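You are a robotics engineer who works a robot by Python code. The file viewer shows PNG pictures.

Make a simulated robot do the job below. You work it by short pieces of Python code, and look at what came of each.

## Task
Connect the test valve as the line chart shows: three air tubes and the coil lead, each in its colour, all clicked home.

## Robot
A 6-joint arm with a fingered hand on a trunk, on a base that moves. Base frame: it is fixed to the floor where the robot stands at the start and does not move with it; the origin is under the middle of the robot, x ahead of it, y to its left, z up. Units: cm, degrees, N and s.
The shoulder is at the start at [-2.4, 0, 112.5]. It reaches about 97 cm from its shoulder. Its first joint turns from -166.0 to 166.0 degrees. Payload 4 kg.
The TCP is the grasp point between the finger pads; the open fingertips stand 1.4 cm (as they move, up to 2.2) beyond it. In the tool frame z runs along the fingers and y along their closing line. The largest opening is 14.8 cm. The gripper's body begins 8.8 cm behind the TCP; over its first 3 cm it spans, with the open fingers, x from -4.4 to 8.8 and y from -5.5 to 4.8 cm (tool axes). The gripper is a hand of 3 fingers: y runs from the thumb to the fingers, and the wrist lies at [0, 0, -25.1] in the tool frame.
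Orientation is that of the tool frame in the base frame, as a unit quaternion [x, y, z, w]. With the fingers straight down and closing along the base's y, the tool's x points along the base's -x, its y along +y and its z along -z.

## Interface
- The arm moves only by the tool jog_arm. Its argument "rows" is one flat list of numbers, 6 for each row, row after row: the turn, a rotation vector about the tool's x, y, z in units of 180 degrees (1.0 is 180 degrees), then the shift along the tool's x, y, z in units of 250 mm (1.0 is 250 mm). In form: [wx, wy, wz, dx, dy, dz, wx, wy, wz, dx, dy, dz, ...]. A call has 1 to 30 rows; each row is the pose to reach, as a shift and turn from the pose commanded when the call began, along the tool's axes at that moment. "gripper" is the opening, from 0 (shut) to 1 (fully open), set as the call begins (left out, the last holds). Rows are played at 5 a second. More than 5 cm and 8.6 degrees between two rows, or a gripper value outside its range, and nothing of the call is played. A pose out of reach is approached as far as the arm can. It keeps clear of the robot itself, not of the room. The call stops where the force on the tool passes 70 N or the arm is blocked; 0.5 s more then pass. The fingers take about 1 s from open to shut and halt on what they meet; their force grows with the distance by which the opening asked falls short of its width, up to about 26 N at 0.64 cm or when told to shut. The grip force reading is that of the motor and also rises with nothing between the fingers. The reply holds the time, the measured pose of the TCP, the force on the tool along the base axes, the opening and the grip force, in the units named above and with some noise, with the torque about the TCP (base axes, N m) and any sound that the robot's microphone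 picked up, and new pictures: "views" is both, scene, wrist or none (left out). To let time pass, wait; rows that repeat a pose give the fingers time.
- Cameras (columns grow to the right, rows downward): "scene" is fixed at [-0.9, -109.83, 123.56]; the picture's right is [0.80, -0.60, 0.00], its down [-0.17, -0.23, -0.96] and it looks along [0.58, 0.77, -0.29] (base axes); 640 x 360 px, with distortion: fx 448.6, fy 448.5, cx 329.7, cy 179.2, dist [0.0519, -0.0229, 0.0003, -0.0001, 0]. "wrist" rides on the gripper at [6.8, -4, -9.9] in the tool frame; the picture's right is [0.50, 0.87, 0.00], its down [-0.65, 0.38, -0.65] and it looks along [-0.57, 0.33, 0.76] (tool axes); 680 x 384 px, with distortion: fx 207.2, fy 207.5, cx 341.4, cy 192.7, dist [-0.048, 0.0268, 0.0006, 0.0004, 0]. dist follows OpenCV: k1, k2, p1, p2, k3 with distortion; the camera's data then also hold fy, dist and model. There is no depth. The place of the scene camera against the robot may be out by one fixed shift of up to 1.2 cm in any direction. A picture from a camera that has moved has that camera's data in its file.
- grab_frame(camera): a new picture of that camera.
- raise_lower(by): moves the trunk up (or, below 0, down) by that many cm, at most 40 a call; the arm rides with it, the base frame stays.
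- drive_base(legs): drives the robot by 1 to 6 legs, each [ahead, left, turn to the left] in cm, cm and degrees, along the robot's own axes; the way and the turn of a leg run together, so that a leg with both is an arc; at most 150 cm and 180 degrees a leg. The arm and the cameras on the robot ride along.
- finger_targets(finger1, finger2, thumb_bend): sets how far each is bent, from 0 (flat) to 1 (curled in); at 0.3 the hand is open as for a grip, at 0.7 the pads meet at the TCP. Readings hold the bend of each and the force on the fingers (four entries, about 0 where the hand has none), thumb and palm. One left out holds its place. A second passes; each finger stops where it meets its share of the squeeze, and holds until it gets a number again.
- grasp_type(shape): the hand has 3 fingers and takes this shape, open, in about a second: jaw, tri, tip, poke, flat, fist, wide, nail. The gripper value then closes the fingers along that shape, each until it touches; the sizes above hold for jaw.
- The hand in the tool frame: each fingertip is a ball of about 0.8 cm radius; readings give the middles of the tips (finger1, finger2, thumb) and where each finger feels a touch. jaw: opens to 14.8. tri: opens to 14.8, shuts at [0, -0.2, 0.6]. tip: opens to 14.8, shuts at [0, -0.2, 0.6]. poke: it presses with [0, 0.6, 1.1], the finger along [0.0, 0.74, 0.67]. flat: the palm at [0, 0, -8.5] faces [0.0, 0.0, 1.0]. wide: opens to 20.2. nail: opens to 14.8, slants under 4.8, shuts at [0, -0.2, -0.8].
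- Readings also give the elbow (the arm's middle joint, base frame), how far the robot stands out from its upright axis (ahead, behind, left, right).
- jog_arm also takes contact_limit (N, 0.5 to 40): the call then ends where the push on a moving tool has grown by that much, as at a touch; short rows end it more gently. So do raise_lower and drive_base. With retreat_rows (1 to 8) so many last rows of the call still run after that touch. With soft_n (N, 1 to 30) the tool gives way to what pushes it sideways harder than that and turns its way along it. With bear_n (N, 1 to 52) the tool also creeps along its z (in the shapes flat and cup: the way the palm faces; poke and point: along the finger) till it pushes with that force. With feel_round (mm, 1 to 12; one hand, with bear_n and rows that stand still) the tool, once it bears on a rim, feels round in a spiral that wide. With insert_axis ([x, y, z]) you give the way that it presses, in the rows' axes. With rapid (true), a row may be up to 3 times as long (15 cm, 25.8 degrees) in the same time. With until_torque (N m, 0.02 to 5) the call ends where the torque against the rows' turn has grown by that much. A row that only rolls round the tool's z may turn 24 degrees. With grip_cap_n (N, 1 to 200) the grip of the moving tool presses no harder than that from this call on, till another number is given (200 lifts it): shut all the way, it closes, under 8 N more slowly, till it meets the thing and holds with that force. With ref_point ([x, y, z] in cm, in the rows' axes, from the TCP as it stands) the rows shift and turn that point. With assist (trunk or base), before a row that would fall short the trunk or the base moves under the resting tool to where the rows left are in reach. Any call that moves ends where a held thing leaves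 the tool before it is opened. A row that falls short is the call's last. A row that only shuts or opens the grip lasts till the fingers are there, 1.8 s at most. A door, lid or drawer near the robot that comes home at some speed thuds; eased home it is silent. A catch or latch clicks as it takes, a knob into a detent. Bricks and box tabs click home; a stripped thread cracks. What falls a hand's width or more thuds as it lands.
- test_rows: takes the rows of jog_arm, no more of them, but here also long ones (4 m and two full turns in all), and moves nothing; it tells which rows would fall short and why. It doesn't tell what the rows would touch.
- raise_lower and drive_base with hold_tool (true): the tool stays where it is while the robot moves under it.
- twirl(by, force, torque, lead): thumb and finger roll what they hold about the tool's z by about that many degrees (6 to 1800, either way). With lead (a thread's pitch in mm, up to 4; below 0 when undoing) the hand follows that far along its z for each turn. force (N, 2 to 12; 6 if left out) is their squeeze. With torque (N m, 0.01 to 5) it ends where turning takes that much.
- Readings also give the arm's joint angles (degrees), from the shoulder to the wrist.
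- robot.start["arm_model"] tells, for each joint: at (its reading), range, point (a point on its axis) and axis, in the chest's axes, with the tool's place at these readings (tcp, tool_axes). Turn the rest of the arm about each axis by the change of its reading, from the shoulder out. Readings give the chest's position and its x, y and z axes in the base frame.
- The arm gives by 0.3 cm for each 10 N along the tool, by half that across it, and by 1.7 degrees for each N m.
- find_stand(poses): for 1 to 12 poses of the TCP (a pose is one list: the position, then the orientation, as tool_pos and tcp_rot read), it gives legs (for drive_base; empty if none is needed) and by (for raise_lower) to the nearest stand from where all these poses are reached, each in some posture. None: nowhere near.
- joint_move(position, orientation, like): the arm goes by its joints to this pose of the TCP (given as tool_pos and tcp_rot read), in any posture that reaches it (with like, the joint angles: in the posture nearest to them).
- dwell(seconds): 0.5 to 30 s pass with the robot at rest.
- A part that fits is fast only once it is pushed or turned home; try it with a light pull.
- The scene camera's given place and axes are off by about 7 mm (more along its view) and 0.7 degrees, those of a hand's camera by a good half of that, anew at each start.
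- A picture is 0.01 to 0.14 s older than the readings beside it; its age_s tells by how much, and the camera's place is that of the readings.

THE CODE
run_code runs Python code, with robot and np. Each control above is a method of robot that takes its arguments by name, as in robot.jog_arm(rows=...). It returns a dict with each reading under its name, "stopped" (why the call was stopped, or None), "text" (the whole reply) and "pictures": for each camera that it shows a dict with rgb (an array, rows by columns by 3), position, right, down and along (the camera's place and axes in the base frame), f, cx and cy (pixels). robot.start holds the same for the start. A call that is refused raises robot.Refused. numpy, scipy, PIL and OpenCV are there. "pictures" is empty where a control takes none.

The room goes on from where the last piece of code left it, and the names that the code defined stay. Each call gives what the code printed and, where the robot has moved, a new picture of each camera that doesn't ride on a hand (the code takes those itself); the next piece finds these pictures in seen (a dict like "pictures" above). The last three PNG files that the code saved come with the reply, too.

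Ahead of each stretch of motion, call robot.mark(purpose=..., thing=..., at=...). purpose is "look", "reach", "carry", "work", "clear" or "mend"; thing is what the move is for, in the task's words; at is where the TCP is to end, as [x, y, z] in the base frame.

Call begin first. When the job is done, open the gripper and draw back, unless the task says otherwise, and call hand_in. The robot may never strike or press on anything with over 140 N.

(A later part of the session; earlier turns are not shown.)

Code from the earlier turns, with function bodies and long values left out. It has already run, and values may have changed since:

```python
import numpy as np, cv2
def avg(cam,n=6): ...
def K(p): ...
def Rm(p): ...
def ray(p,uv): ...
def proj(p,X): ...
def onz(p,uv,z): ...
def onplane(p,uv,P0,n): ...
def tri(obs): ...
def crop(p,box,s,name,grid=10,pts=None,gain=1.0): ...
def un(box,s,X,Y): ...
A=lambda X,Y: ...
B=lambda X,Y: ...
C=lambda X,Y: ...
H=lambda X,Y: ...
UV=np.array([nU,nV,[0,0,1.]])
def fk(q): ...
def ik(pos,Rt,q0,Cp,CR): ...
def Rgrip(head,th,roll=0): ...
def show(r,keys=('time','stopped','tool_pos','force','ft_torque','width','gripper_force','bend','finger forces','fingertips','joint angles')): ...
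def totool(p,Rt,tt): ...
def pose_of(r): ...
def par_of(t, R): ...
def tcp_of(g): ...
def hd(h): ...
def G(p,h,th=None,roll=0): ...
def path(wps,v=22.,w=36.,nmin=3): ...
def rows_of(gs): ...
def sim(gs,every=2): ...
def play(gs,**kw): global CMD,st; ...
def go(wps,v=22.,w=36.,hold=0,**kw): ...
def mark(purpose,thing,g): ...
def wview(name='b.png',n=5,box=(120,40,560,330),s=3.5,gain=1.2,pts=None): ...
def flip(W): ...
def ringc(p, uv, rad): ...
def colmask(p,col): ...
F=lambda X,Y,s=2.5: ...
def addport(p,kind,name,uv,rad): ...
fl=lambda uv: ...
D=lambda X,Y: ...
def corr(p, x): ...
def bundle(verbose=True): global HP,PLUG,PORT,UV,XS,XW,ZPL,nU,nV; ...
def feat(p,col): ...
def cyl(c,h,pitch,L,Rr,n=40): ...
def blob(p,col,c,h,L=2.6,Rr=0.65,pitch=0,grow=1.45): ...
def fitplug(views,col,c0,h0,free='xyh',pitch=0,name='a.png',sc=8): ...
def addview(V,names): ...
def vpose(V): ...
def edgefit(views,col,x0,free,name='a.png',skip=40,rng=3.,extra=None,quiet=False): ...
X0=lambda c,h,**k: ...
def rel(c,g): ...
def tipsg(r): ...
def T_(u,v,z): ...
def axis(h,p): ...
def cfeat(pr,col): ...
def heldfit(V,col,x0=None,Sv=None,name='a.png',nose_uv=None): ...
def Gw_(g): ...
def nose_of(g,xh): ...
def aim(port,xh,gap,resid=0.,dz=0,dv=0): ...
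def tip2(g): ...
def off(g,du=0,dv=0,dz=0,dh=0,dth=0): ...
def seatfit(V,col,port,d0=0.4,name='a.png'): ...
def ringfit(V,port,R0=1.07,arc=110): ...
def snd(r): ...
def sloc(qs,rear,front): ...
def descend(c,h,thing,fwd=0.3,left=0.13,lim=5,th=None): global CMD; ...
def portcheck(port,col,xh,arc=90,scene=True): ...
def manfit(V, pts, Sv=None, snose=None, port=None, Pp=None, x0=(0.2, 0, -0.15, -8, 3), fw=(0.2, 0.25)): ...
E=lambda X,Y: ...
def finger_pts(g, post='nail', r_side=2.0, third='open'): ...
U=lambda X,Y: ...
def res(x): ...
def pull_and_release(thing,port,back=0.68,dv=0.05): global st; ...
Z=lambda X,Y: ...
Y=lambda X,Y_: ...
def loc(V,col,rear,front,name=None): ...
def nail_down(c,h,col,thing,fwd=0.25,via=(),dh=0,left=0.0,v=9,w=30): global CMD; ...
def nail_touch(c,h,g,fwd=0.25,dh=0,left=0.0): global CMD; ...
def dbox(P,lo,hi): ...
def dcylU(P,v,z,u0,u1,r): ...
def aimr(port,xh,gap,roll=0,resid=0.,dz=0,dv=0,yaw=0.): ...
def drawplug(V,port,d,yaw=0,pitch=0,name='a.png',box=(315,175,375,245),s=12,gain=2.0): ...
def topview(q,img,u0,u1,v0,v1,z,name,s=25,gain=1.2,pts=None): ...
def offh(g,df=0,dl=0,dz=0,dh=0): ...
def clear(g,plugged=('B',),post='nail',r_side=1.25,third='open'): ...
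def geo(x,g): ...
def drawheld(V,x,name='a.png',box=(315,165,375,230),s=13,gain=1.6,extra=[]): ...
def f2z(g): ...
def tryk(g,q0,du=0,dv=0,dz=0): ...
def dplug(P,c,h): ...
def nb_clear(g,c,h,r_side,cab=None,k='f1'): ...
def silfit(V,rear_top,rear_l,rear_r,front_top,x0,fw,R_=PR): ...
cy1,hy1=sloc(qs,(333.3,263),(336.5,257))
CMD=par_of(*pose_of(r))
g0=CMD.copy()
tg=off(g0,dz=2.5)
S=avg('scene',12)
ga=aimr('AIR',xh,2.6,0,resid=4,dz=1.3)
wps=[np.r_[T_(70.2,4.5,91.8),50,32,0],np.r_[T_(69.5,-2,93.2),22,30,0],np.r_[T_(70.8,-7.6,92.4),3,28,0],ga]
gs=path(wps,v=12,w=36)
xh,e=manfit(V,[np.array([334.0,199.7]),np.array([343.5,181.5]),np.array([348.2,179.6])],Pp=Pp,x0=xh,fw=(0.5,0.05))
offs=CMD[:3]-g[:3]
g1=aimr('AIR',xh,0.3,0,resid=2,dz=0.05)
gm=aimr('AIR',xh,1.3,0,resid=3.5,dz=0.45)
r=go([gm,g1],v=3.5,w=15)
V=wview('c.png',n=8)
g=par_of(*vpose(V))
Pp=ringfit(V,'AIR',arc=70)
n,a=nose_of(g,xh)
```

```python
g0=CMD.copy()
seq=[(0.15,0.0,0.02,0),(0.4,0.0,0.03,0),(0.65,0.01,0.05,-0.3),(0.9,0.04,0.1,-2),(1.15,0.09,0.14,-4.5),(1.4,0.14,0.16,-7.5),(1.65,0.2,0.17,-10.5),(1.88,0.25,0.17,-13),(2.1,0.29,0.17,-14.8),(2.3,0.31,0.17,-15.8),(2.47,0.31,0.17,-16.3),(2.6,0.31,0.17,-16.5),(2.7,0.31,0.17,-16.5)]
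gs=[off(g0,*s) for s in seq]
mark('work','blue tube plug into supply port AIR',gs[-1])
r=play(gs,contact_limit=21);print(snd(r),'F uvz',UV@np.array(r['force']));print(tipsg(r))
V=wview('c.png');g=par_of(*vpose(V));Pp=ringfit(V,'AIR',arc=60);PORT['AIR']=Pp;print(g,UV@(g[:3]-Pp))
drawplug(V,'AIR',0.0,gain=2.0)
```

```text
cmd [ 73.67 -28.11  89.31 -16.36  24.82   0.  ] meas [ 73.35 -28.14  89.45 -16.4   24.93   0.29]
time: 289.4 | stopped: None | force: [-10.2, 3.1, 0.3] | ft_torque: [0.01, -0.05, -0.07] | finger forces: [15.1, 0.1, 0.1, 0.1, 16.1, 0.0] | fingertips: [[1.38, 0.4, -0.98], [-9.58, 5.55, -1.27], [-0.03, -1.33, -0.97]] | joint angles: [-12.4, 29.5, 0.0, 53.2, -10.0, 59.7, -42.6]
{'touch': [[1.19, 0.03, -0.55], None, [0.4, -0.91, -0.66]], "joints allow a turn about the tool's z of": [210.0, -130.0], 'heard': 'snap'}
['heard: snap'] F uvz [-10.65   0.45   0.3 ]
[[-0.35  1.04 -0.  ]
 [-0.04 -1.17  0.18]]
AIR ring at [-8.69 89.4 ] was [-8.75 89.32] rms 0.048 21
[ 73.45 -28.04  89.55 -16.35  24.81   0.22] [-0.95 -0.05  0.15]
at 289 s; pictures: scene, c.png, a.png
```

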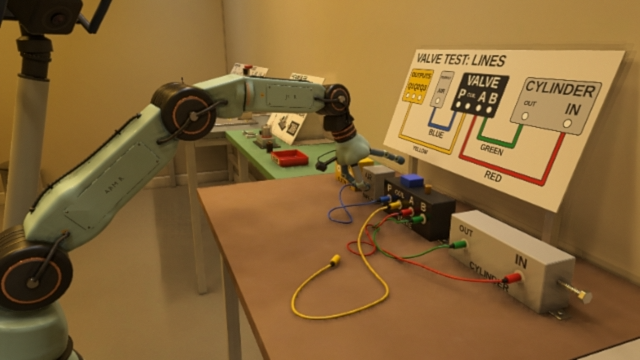

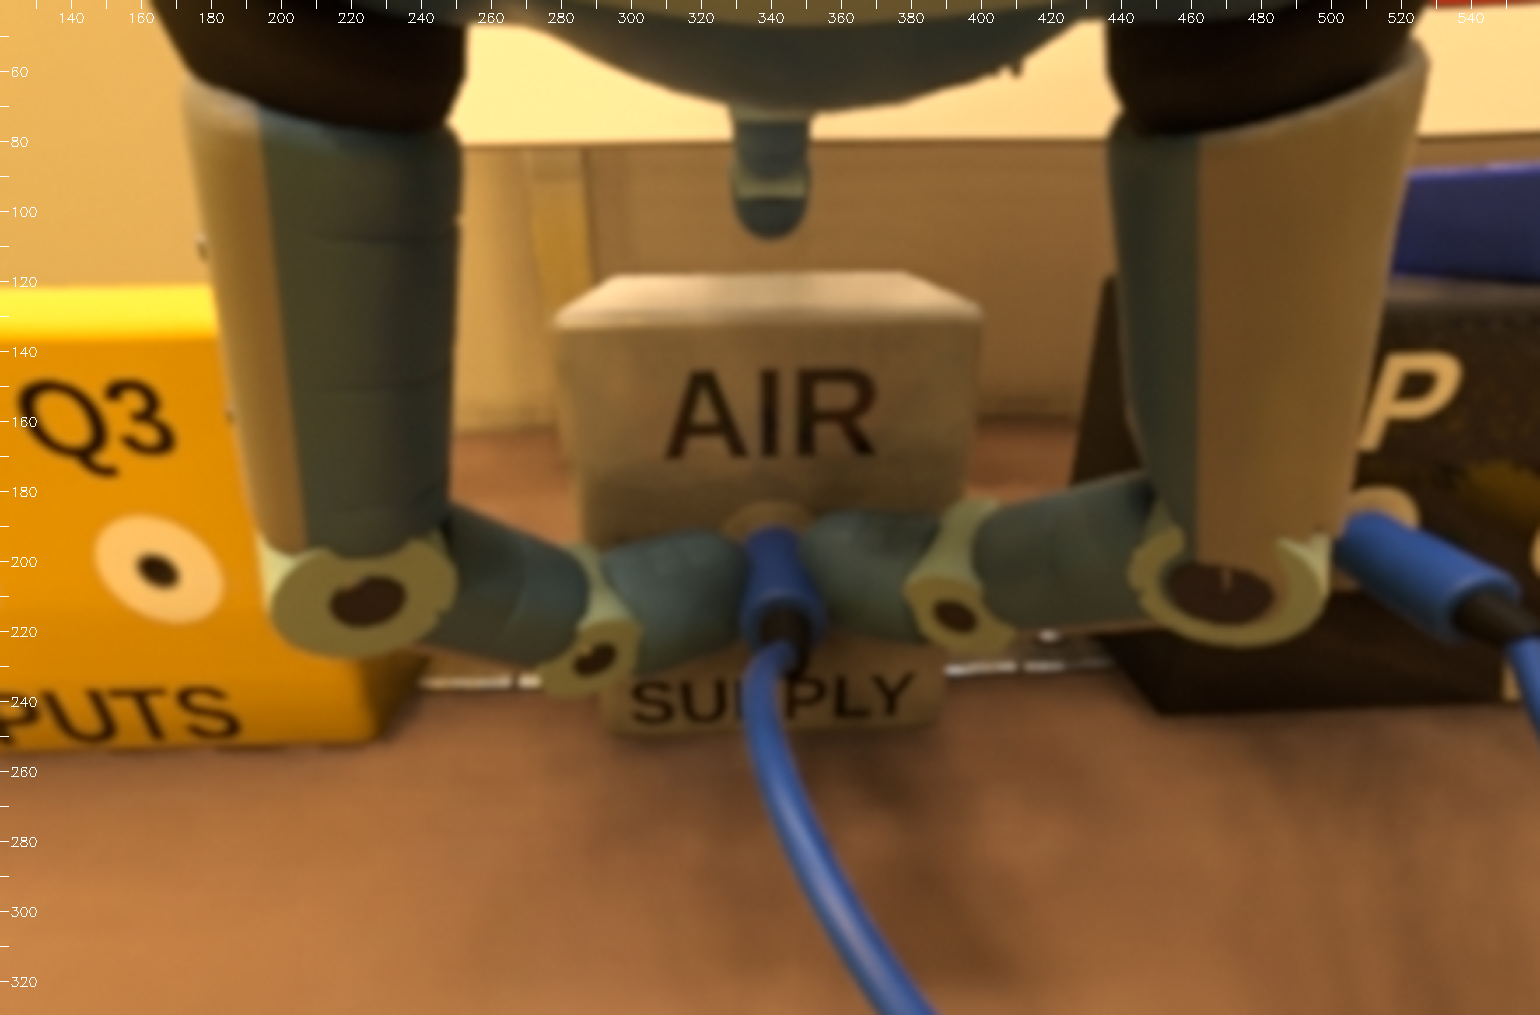

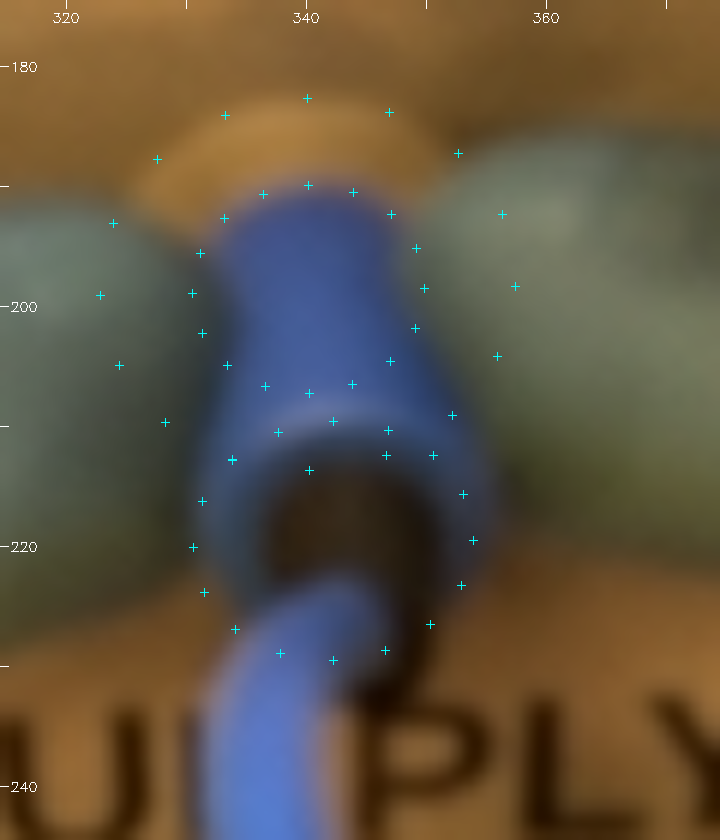

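```python
g0=CMD.copy();gs=[off(g0,-0.66*f,0,-0.03*f) for f in (0.35,0.65,0.85,1,1)]
mark('work','blue tube plug in port AIR, light pull',gs[-1]);r=play(gs);print(snd(r),'pull F uvz',UV@np.array(r['force']),r['bend'])
mark('clear','blue tube plug in port AIR',off(g0,-6,0,4))
r=robot.finger_targets(finger1=0.56,thumb_bend=0.62);st=r;show(r,('time','bend','finger forces','fingertips','force'))
if r['bend'][0]>0.66:
    r=robot.finger_targets(finger1=0.6);st=r;show(r,('time','bend','finger forces','fingertips','force'))
V=wview('c.png');g=par_of(*vpose(V));Pp=ringfit(V,'AIR',arc=90);PORT['AIR']=Pp;print(g,UV@(g[:3]-Pp))
drawplug(V,'AIR',0.0,gain=2.0)
S=avg('scene',12);qs=corr(S,XS);topview(qs,S['rgb'],40,82,-62,16,85.35,'b.png',s=16)
c,h=cy1.copy(),36.
hov=G(c-0.9*hd(h),h);hov[2]=89.8
wps=[off(CMD,-0.6,0,2.5),np.r_[T_(72.5,-11,94.5),-10,28,0],np.r_[T_(64,-25,94.5),14,31,0],np.r_[T_(58.2,-36,92.5),31,32,0],hov]
gs=path(wps,v=18,w=40);print(len(gs));sim(gs+[G(c,h)],2)
```

```text
cmd [ 73.03 -27.94  89.28 -16.36  24.82   0.  ] meas [ 73.24 -28.    89.18 -16.27  24.91   0.14]
time: 290.5 | stopped: None | force: [2.2, -2.2, 1.7] | ft_torque: [0.0, 0.02, 0.03] | finger forces: [14.5, 0.0, 0.0, 0.1, 15.9, 0.0] | fingertips: [[1.15, 0.63, -0.78], [-9.58, 5.55, -1.27], [-0.02, -1.23, -0.93]] | joint angles: [-12.5, 28.6, 0.0, 55.1, -10.2, 58.5, -42.4]
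{'touch': [[1.0, 0.19, -0.67], None, [0.34, -0.75, -0.61]], "joints allow a turn about the tool's z of": [210.0, -130.0]}
[] pull F uvz [ 2.68 -1.58  1.7 ] [0.72, 0.04, 0.99]
time: 291.8 | bend: [0.63, 0.03, 0.62] | finger forces: [0.0, 0.1, 0.0, 0.0, 0.1, 0.1] | fingertips: [[2.23, 1.3, -0.04], [-9.71, 5.65, -1.29], [0.0, -2.38, 0.64]] | force: [-0.3, -0.7, 0.3]
{'mean force': [0.63, -0.49, 0.33]}
AIR ring at [-8.78 89.3 ] was [-8.69 89.4 ] rms 0.011 23
[ 72.99 -27.92  89.32 -16.16  24.86   0.25] [-1.42  0.03  0.02]
16
0 [ 73.  -27.9  89.5 -16.4  24.8   0. ] [-13.  28.   0.  55. -10.  59. -42.] 0.0
2 [ 71.3 -27.9  93.  -15.4  25.4   0. ] [-13.  24.   0.  57. -10.  61. -44.] 0.0
4 [ 65.3 -29.9  94.5  -6.5  28.7   0. ] [ -8.  10.   0.  78.  -3.  49. -58.] 0.0
6 [ 60.5 -34.5  94.5   3.4  30.1   0. ] [  2.   4.   0.  88.  13.  46. -86.] 0.0
8 [ 56.2 -39.7  94.5  13.   30.9   0. ] [  13.    2.    0.   91.   29.   52. -113.] 0.0
10 [ 51.6 -44.6  94.   22.1  31.6   0. ] [  25.    2.    0.   93.   38.   60. -135.] 0.0
12 [ 47.3 -49.5  92.5  31.1  32.    0. ] [  35.    6.    0.   92.   42.   69. -153.] 0.0
14 [ 45.2 -51.8  90.   35.8  32.    0. ] [  38.    9.    0.   92.   43.   72. -163.] 0.0
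16 [ 45.9 -51.3  85.7  36.   32.    0. ] [  37.   11.    0.   96.   45.   66. -166.] 0.0
at 292 s; pictures: scene, c.png, a.png, b.png
```

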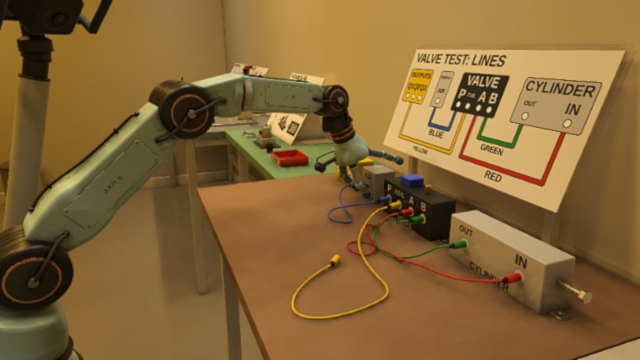

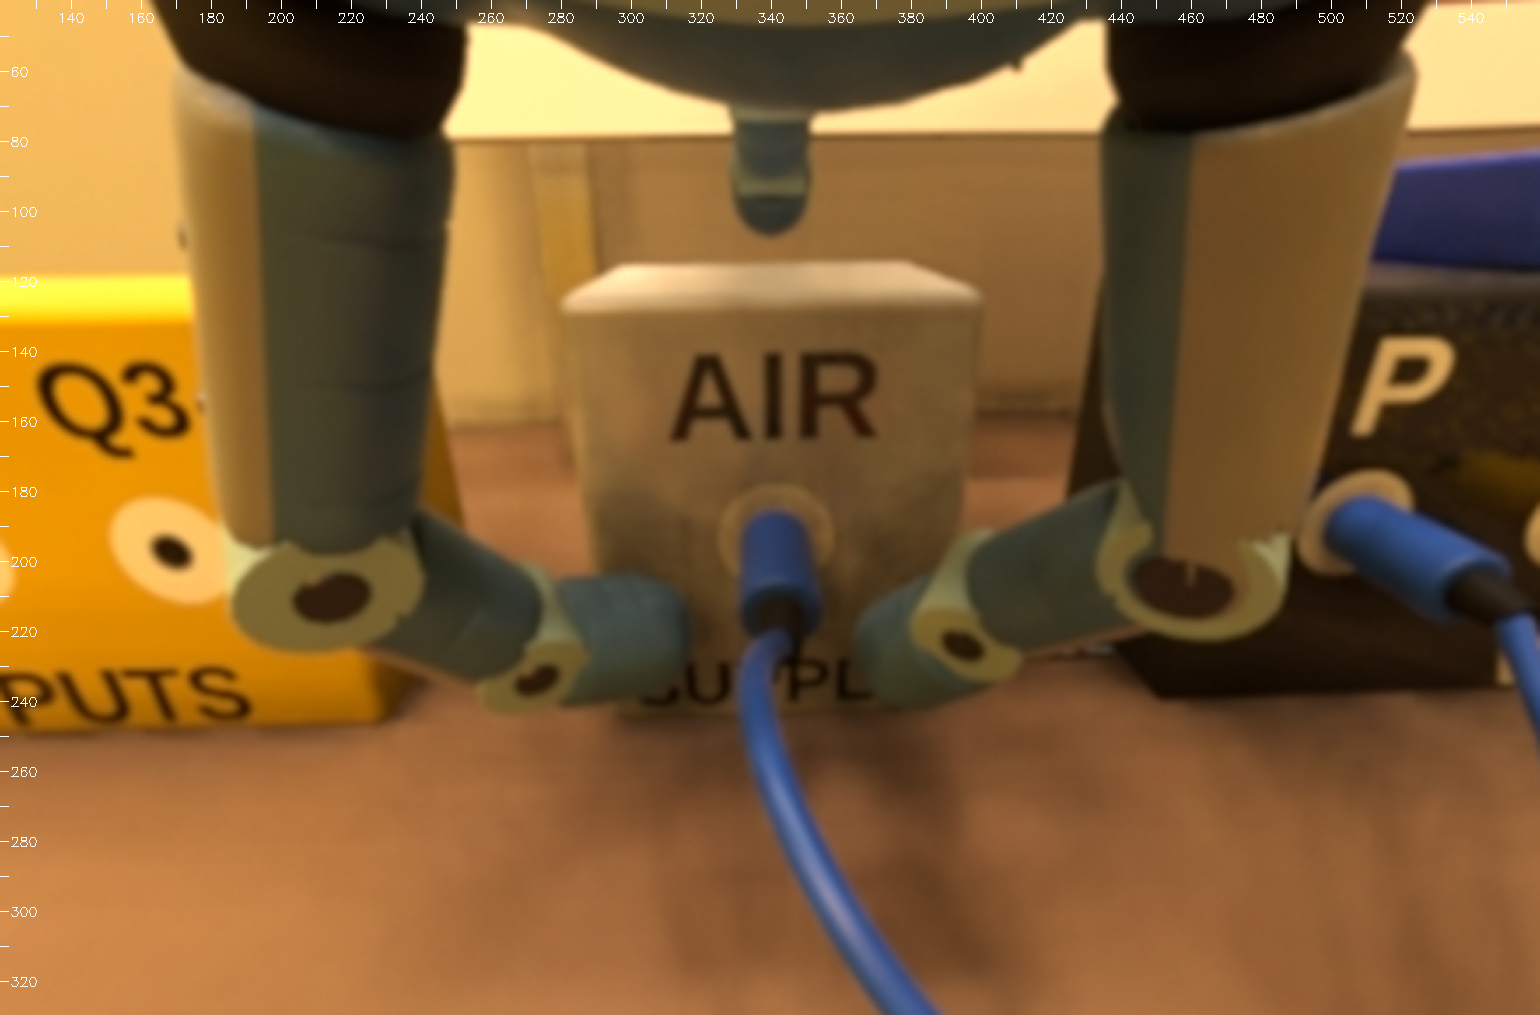

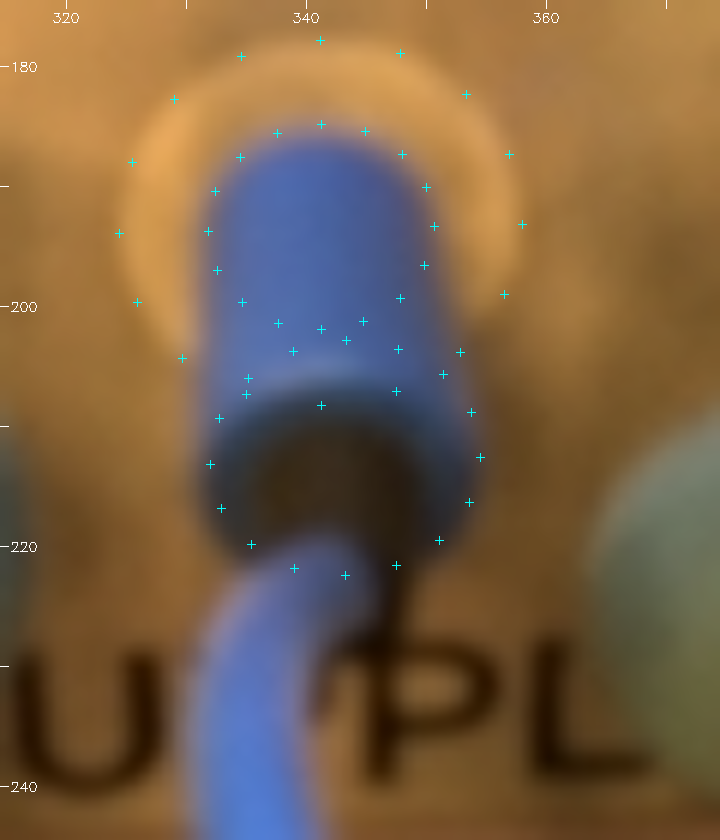

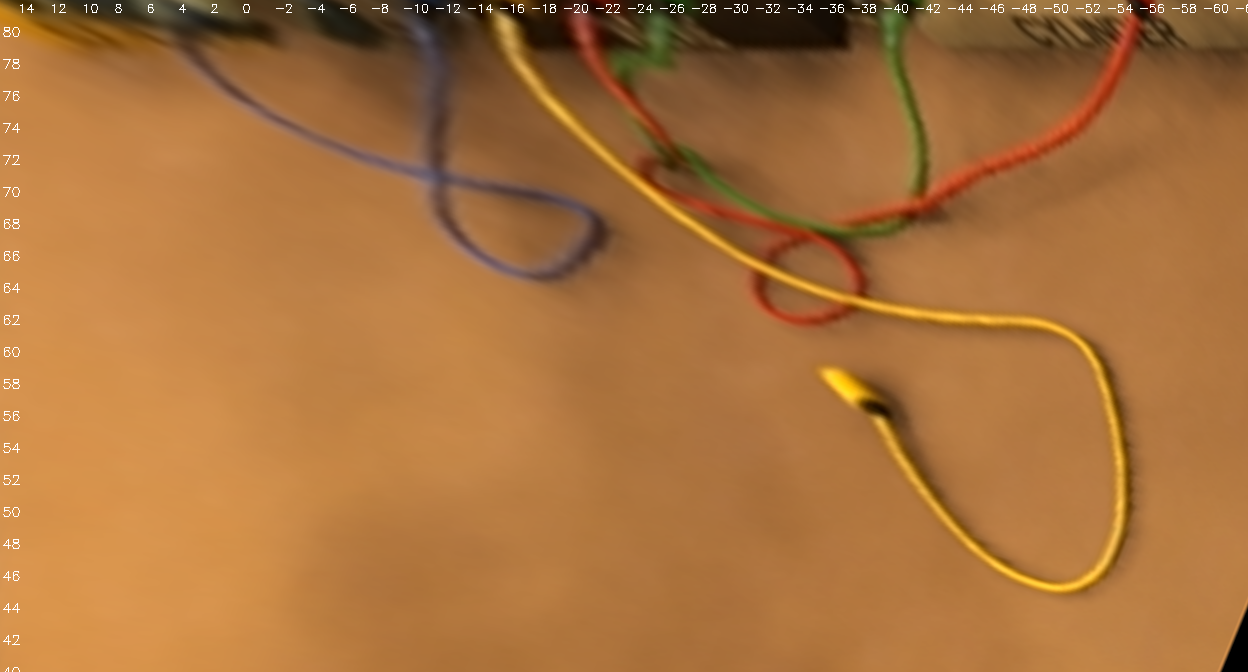

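```python
import inspect
c,h=cy1,36
hov=gs[-1].copy()
gs_all=list(gs)
r=play(gs_all[:5])
mark('reach','yellow coil lead plug',hov)
r=play(gs_all[5:],gripper=2.3/14.8)
V=wview(name='b.png',box=(200,100,480,330),s=4,gain=1.4)
print(proj(corr(V,XW),np.array([cy1-1.2*hd(36),cy1+1.2*hd(36)])))
```

```text
cmd [ 65.33 -29.86  94.5   -6.47  28.74   0.  ] meas [ 65.3  -29.59  94.51  -6.44  29.05   0.22]
time: 293.3 | stopped: None | force: [0.5, 0.1, -0.1] | ft_torque: [0.04, 0.0, -0.01] | finger forces: [0.0, 0.0, 0.1, 0.2, 0.0, 0.0] | fingertips: [[3.01, 1.7, 0.62], [-9.71, 5.65, -1.29], [-0.05, -2.28, 0.6]] | joint angles: [-8.4, 10.1, 0.0, 78.4, -2.8, 48.6, -58.1]
{"joints allow a turn about the tool's z of": [230.0, -110.0]}
cmd [ 45.14 -51.86  89.8   36.    32.     0.  ] meas [ 45.2  -51.8   89.49  35.68  31.95  -0.17]
time: 296.0 | stopped: None | force: [-0.3, 0.1, -0.8] | ft_torque: [0.02, -0.02, -0.01] | finger forces: [0.1, 0.0, 0.1, 0.0, 0.0, 0.0] | fingertips: [[1.35, 0.79, -0.94], [-1.43, 0.81, -0.99], [-0.05, -1.92, -0.89]] | joint angles: [38.4, 9.2, 0.0, 93.0, 43.6, 70.9, -163.3]
{"joints allow a turn about the tool's z of": [330.0, -10.0]}
[[343.35 264.88]
 [342.36 243.62]]
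at 296 s; pictures: scene, b.png
```

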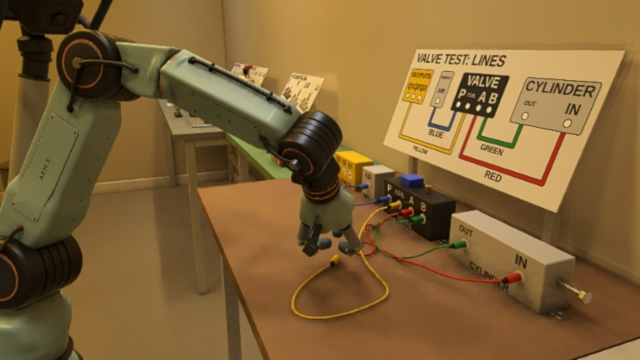

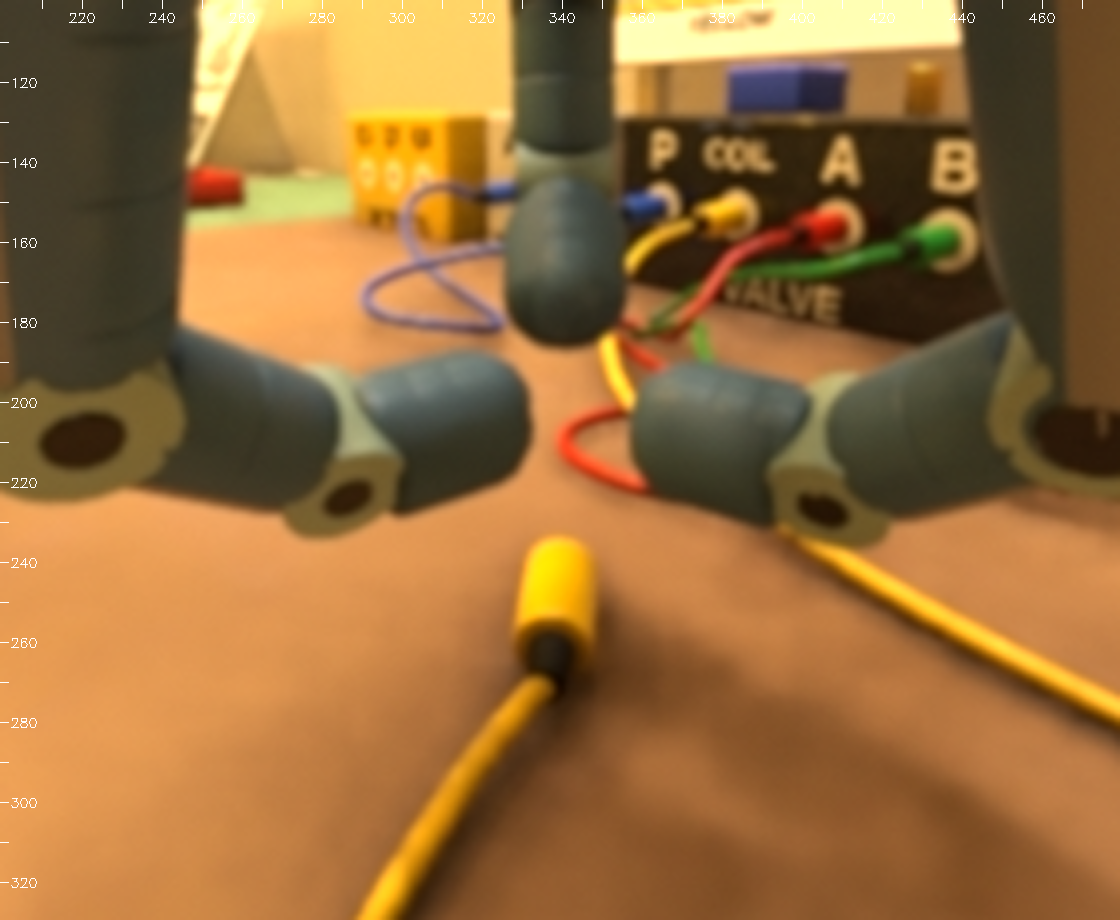

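```python
q=corr(V,XW);a_,b_=onz(q,(338,264),85.75),onz(q,(339.5,243),85.75)
x0=X0((a_+b_)/2,np.degrees(np.arctan2(*(b_-a_)[1::-1])));x0['R']=0.645;x0['z']=85.755
c,h,x=edgefit([V],'yellow',x0,'xyh',name='a.png')
gv=par_of(*vpose(V));print(gv,CMD-gv,rel(c,gv))
c2,h2,x2=edgefit([V],'yellow',x0,'xyhRL',name=None)
```

```text
yellow {'p': 0.0, 'L': 2.4, 'R': 0.65, 'x': 45.72, 'y': -51.1, 'z': 85.75, 'h': 32.86} rms 0.69 43
[ 45.22 -51.7   89.52  35.79  31.9    0.05] [-0.08 -0.17  0.28  0.21  0.1  -0.05] [ 0.76  0.19 -3.77]
yellow {'p': 0.0, 'L': 2.3, 'R': 0.59, 'x': 45.84, 'y': -51.0, 'z': 85.75, 'h': 31.54} rms 0.46 46
at 296 s; pictures: a.png
```

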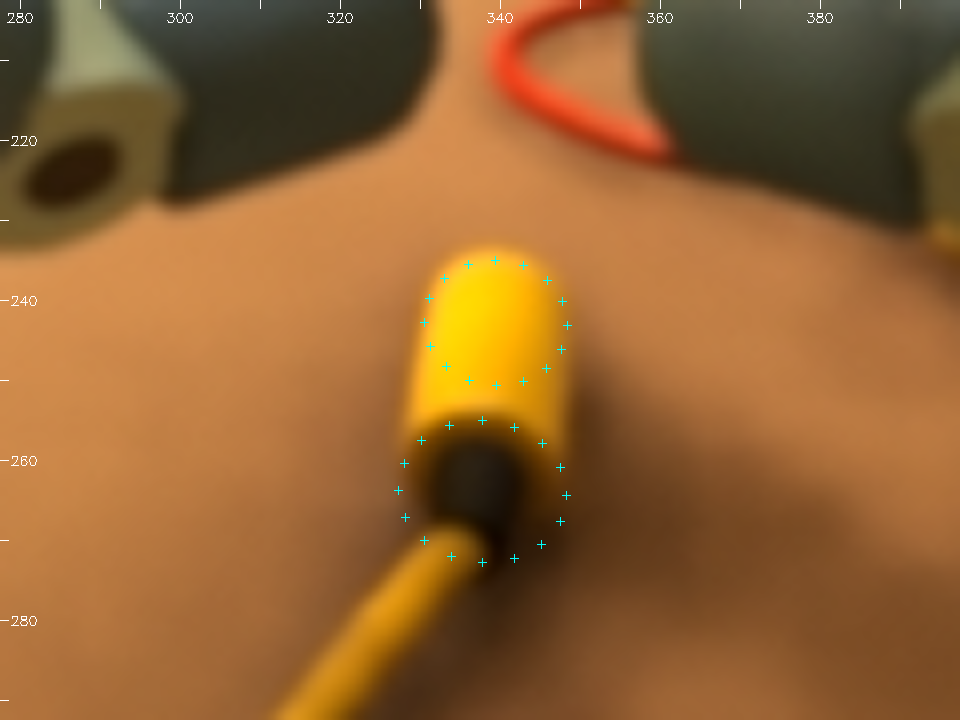

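```python
c=np.array([45.82,-51.02,85.755]);h=33.5
offs=CMD-gv;offs[3:]=0
tg=G(c-0.55*hd(h),h);tg[2]=87.6
mark('reach','yellow coil lead plug',G(np.r_[(c-0.6*hd(h))[:2],85.8],h))
r=go([tg+offs],v=6)
V=wview(name='b.png',box=(250,150,430,290),s=6,gain=1.4)
x0=X0(c,h);x0['R']=0.63;x0['z']=85.745
c,h,x=edgefit([V],'yellow',x0,'xyh',name='a.png')
gv=par_of(*vpose(V));print(gv,CMD-gv,rel(c,gv))
c2,h2,x2=edgefit([V],'yellow',x0,'xyhRL',name=None)
```

```text
cmd [ 45.28 -51.49  87.88  33.5   32.     0.  ] meas [ 45.43 -51.56  87.84  33.65  31.98   0.24]
time: 297.1 | stopped: None | force: [0.1, -0.7, -0.1] | ft_torque: [0.06, 0.02, -0.01] | finger forces: [0.0, 0.0, 0.1, 0.1, 0.1, 0.0] | fingertips: [[1.68, 0.95, -0.81], [-1.78, 1.04, -0.78], [-0.02, -1.85, -0.74]] | joint angles: [37.6, 9.5, 0.0, 95.5, 44.4, 67.6, -162.7]
{"joints allow a turn about the tool's z of": [330.0, -10.0]}
yellow {'p': 0.0, 'L': 2.4, 'R': 0.63, 'x': 45.8, 'y': -51.17, 'z': 85.75, 'h': 32.5} rms 0.43 43
[ 45.39 -51.61  87.84  33.6   31.87   0.34] [-0.11  0.12  0.04 -0.1   0.13 -0.34] [ 0.58  0.14 -2.09]
yellow {'p': 0.0, 'L': 2.41, 'R': 0.6, 'x': 45.84, 'y': -51.13, 'z': 85.75, 'h': 31.61} rms 0.39 43
at 297 s; pictures: scene, b.png, a.png
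```

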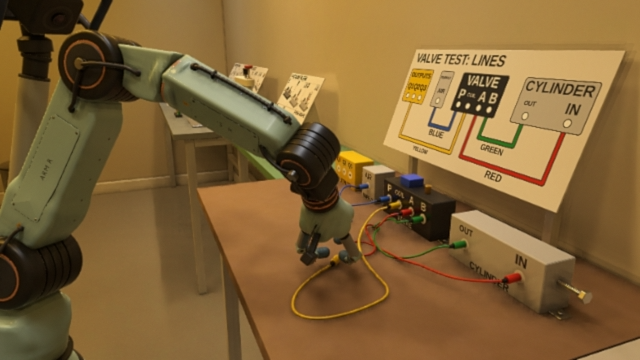

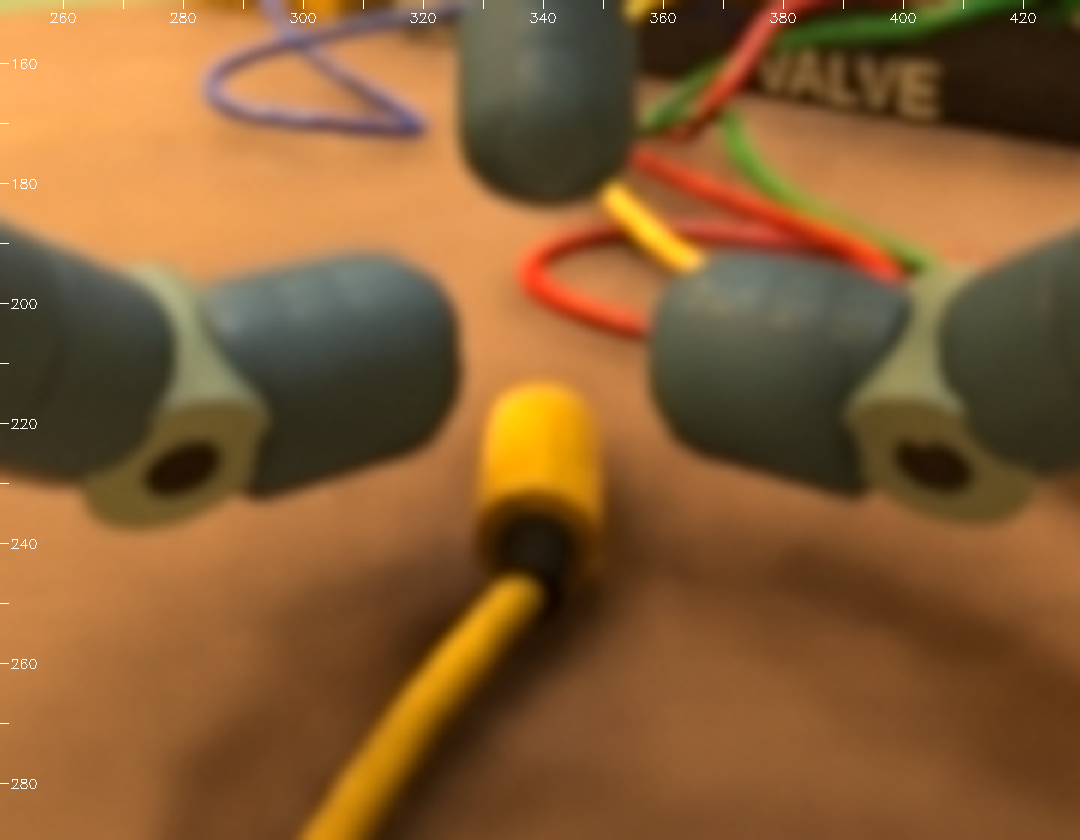

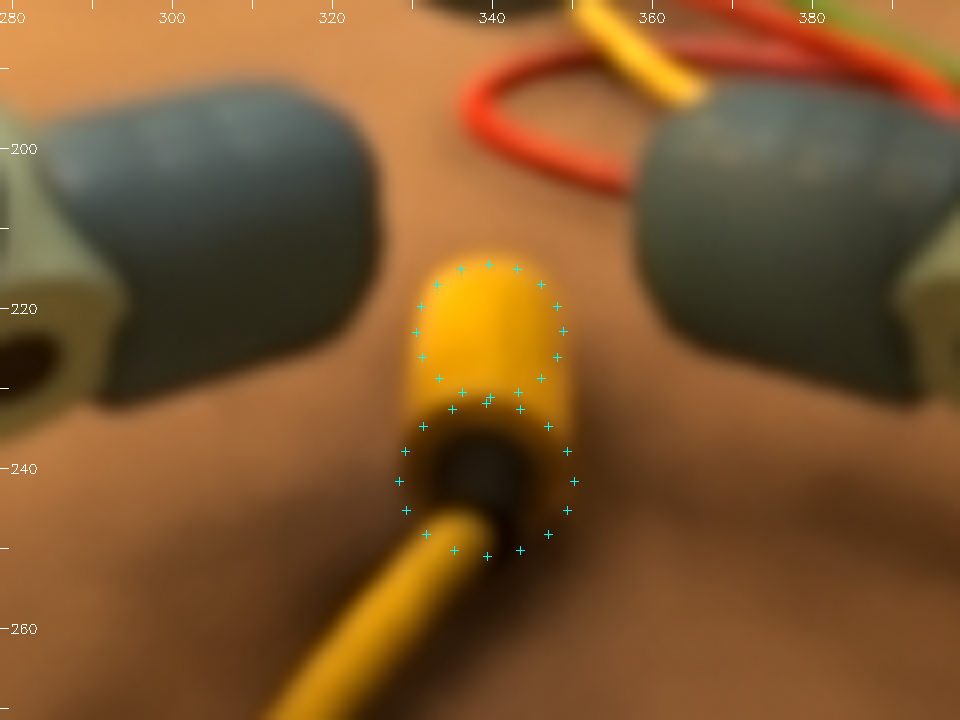

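```python
c=np.array([45.84,-51.14,85.75]);h=32.5
V,g=nail_touch(c,h,gv,fwd=0.6,dh=0,left=0.03)
```

```text
cmd [ 45.35 -51.49  85.7   32.5   32.     0.  ] meas [ 45.36 -51.23  86.16  32.55  31.92  -0.24]
time: 299.5 | stopped: stopped in row 9: the force on the tool changed by as much as was asked; the commanded pose now lies on the row's line, as far along as the tool got | force: [-1.2, -0.8, 1.2] | ft_torque: [0.0, 0.02, -0.04] | finger forces: [0.0, 0.0, 0.0, 0.1, 0.6, 0.0] | fingertips: [[1.68, 0.95, -0.81], [-1.78, 1.04, -0.78], [-0.02, -1.85, -0.74]] | joint angles: [37.1, 9.4, 0.0, 98.8, 45.8, 64.1, -164.4]
{'touch': [None, None, [0.36, -4.3, -0.7]], "joints allow a turn about the tool's z of": [330.0, 0.0], 'stopped in row 9': "the force on the tool changed by as much as was asked; the commanded pose now lies on the row's line, as far along as the tool got"}
[None, None, [0.36, -4.3, -0.7]] [[-0.24  1.66 -0.14]
 [-0.14 -1.61 -0.16]]
[ 45.26 -51.2   86.06  32.55  32.04  -0.14] plug rel [ 0.52 -0.26 -0.31]
at 300 s; pictures: scene, b.png
```

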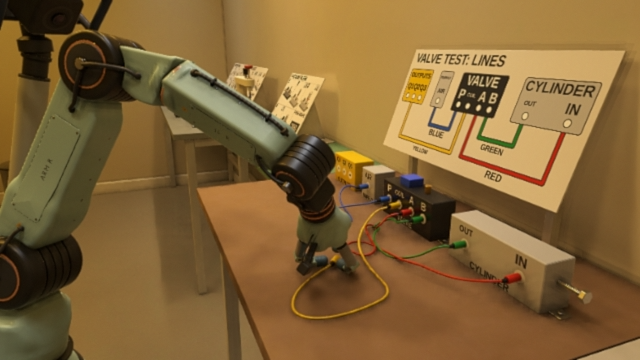

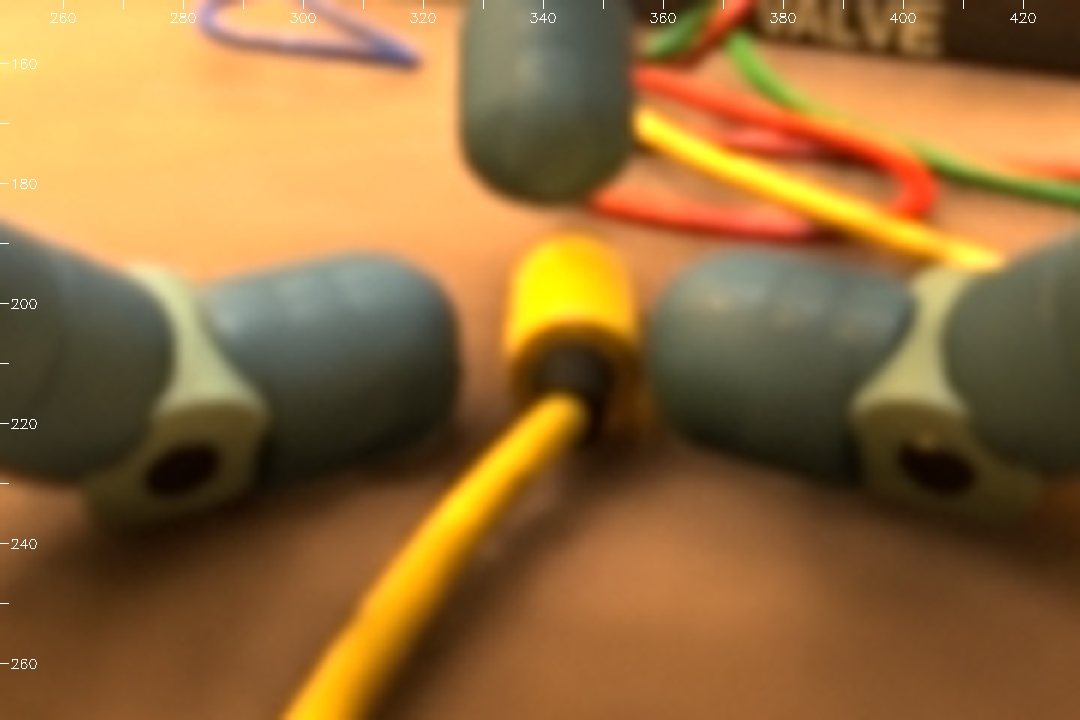

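```python
CMD=g.copy()
tg=offh(g,df=-0.03,dl=-0.2);tg[2]=85.85;tg[5]=0
gs=[g+(tg-g)*f for f in (0.35,0.65,0.85,1,1)]
r=play(gs,gripper=0.8/14.8,grip_cap_n=15);print(r['width'],r['gripper_force'],r['touch'] if 'touch' in r else None,tipsg(r))
V=wview(name='b.png',box=(290,160,400,250),s=9,gain=1.5);print(par_of(*vpose(V)))
```

```text
cmd [ 45.34 -51.38  85.85  32.55  32.04   0.  ] meas [ 45.51 -51.48  85.85  32.55  31.92  -0.24]
time: 300.6 | stopped: None | force: [-1.6, 2.1, 5.6] | ft_torque: [0.0, 0.15, -0.03] | finger forces: [13.4, 12.0, 0.1, 0.0, 12.9, 0.0] | fingertips: [[1.13, 0.71, -0.95], [-1.18, 0.69, -0.85], [-0.12, -1.33, -0.92]] | joint angles: [37.0, 9.9, 0.0, 98.3, 45.7, 64.0, -164.3]
{'touch': [[0.9, 0.06, -0.37], [-0.65, 0.55, -0.33], [0.35, -0.9, -0.52]], "joints allow a turn about the tool's z of": [330.0, 0.0]}
1.45 14.7 [[0.9, 0.06, -0.37], [-0.65, 0.55, -0.33], [0.35, -0.9, -0.52]] [[-0.01  1.18  0.17]
 [ 0.05 -1.21  0.18]]
[ 45.46 -51.47  85.89  32.51  31.82  -0.19]
at 301 s; pictures: scene, b.png
```

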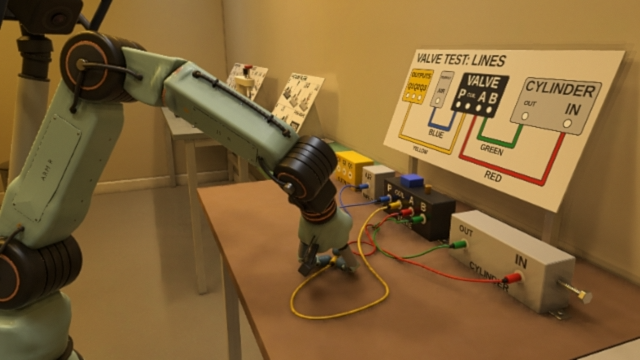

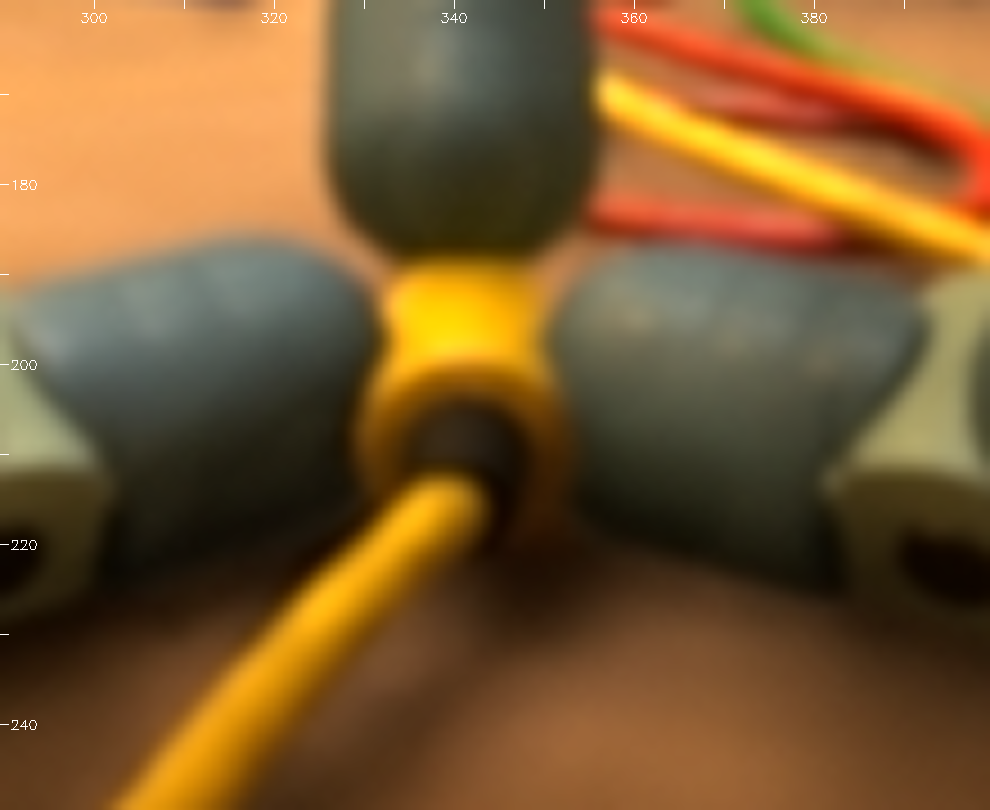

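```python
g1=off(CMD,dz=-0.05)
r=play([g1,g1],gripper=0.8/14.8,grip_cap_n=18.5);print(r['width'],r['gripper_force'])
r=robot.finger_targets(finger2=0);st=r;show(r)
up=off(CMD,dz=2.5)
mark('carry','yellow coil lead plug',up)
r=go([up],v=5,grip_cap_n=200);print(r['bend'],tipsg(r))
V=wview(name='b.png',box=(305,160,385,235),s=12,gain=1.5);print(par_of(*vpose(V)))
```

```text
cmd [ 45.34 -51.38  85.8   32.55  32.04   0.  ] meas [ 45.5  -51.47  85.84  32.58  31.98  -0.15]
time: 301.4 | stopped: None | force: [-0.5, 0.2, 5.3] | ft_torque: [-0.01, 0.07, -0.01] | finger forces: [16.4, 14.9, 0.0, 0.0, 15.3, 0.1] | fingertips: [[1.13, 0.71, -0.95], [-1.05, 0.59, -0.94], [-0.12, -1.33, -0.92]] | joint angles: [37.0, 9.9, 0.0, 98.3, 45.7, 64.0, -164.3]
{'touch': [[0.9, 0.08, -0.37], [-0.77, 0.5, -0.29], [0.33, -0.95, -0.49]], "joints allow a turn about the tool's z of": [330.0, 0.0]}
1.4 19.1
time: 302.7 | stopped: None | tool_pos: [46.23, -51.01, 85.49] | force: [-0.3, -0.5, 3.0] | ft_torque: [-0.12, 0.06, -0.06] | width: 0.82 | gripper_force: 16.5 | bend: [0.74, 0.5, 0.6] | finger forces: [14.8, 0.1, 0.0, 0.0, 18.0, 0.0] | fingertips: [[0.81, 0.94, -0.94], [-4.0, 2.32, 0.0], [0.03, -1.18, -1.06]] | joint angles: [37.0, 9.8, 0.0, 98.5, 45.8, 63.7, -164.6]
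{'mean force': [0.08, -0.85, 3.37], 'touch': [[0.66, 0.41, -0.68], None, [0.22, -0.62, -0.76]]}
cmd [ 45.34 -51.38  88.3   32.55  32.04   0.  ] meas [ 45.42 -51.55  88.18  32.56  32.07  -0.2 ]
time: 304.4 | stopped: None | force: [-0.6, 0.4, 0.1] | ft_torque: [0.0, 0.03, -0.01] | finger forces: [16.2, 0.0, 0.1, 0.0, 15.3, 0.0] | fingertips: [[0.86, 0.89, -0.99], [-6.86, 4.04, -0.18], [0.03, -1.18, -1.06]] | joint angles: [37.6, 8.6, 0.0, 96.1, 44.7, 66.9, -162.0]
{'touch': [[0.69, 0.44, -0.67], None, [0.21, -0.61, -0.97]], "joints allow a turn about the tool's z of": [330.0, -10.0]}
[0.73, 0.32, 0.61] [[ 0.24  1.2   0.37]
 [-0.07 -1.01  0.27]]
[ 45.45 -51.46  88.31  32.6   31.97  -0.16]
at 304 s; pictures: scene, b.png
```

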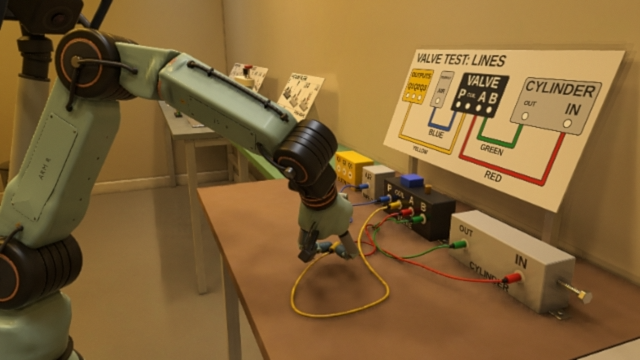

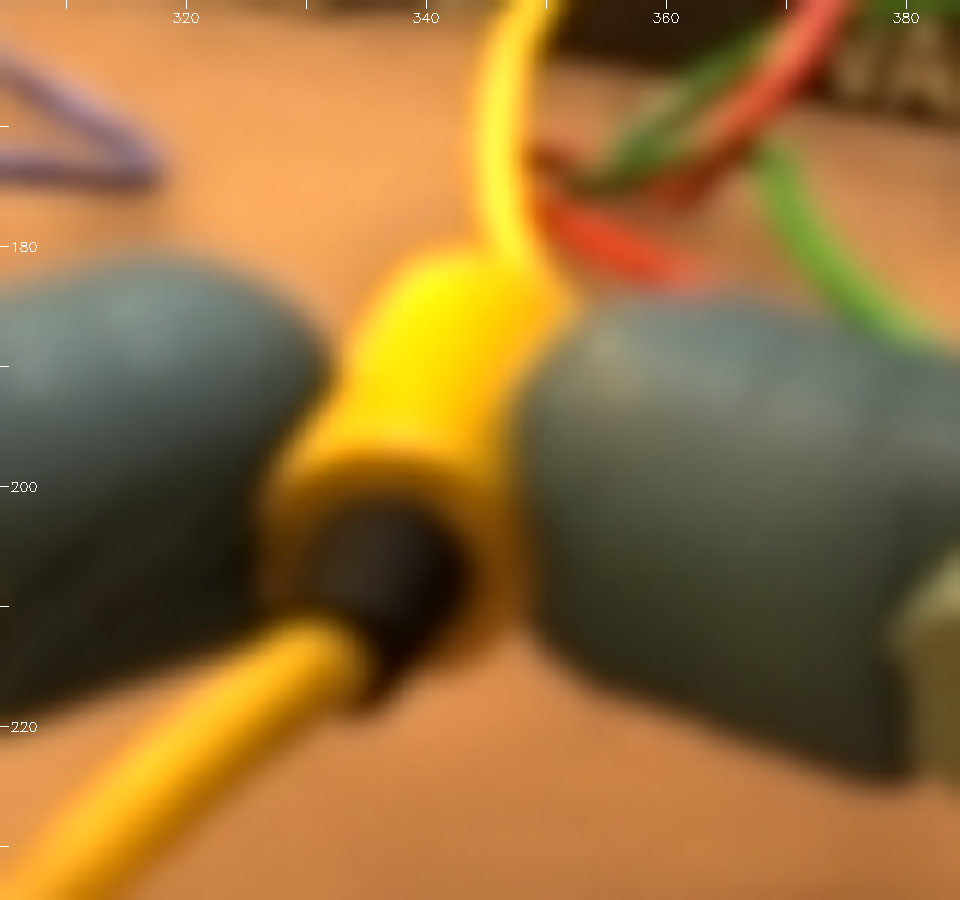

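```python
NOSE=1.0
xh=silfit(V,196.4,325.8,348.6,(342.5,180.3),np.array([0.5,0.12,0.1,-10,8]),0.5,0.645)
drawheld(V,xh,box=(305,160,385,235),s=12)
pre=aimr('Q2',xh,2.6,0,resid=4,dz=1.3);print(pre,UV@pre[:3],UV@CMD[:3])
fin=aimr('Q2',xh,-1.2,0,resid=2);print(fin,clear(fin,plugged=('AIR',)))
wps=[G(T_(58.5,-34.5,92.3),28),G(T_(60,-20,93.5),17),G(T_(64.5,-4,93.5),5),G(T_(70.5,5.3,92),pre[3],(pre[4]+32)/2),pre]
gs=path(wps,20,30);sim(gs)
S=avg('scene',3);topview(corr(S,XS),S['rgb'],38,84,-64,14,85.4,'c.png',s=14)
```

```text
silfit [ 0.5   0.1   0.2  -8.2   6.34] [ 0. -0. -0.  0.  0.]
[ 72.97 -12.68  90.24  -6.34  29.64   0.  ] [73.81  6.01 90.24] [ 56.77 -38.38  88.3 ]
[ 76.63 -13.63  89.03  -6.36  27.62   0.  ] {'f1-box': 0.76, 'th-box': 0.46}
0 [ 45.5 -51.3  88.5  32.4  32.    0. ] [  38.    8.    0.   96.   44.   67. -161.] 0.0
2 [ 47.5 -48.9  91.9  28.9  32.    0. ] [  34.    5.    0.   95.   43.   66. -152.] 0.0
4 [ 50.4 -41.9  93.2  22.6  32.    0. ] [  23.   -1.    0.   99.   39.   57. -136.] 0.0
6 [ 53.  -34.5  93.5  17.1  32.    0. ] [  10.   -5.    0.  103.   31.   47. -117.] 0.0
8 [ 56.5 -27.6  93.5  11.7  32.    0. ] [ -4.  -4.   0. 101.  16.  40. -91.] 0.0
10 [ 60.7 -21.   93.5   6.1  32.    0. ] [-16.   1.   0.  94.  -2.  39. -63.] 0.0
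12 [ 65.5 -14.9  93.   -2.4  31.6   0. ] [-26.  11.   0.  83. -18.  44. -38.] 0.0
14 [ 71.4 -12.6  91.1  -6.3  30.2   0. ] [-28.  23.   0.  65. -20.  51. -33.] 0.0
16 [ 73.  -12.7  90.2  -6.3  29.6   0. ] [-27.  27.   0.  61. -19.  53. -35.] 0.0
at 304 s; pictures: a.png, c.png
```

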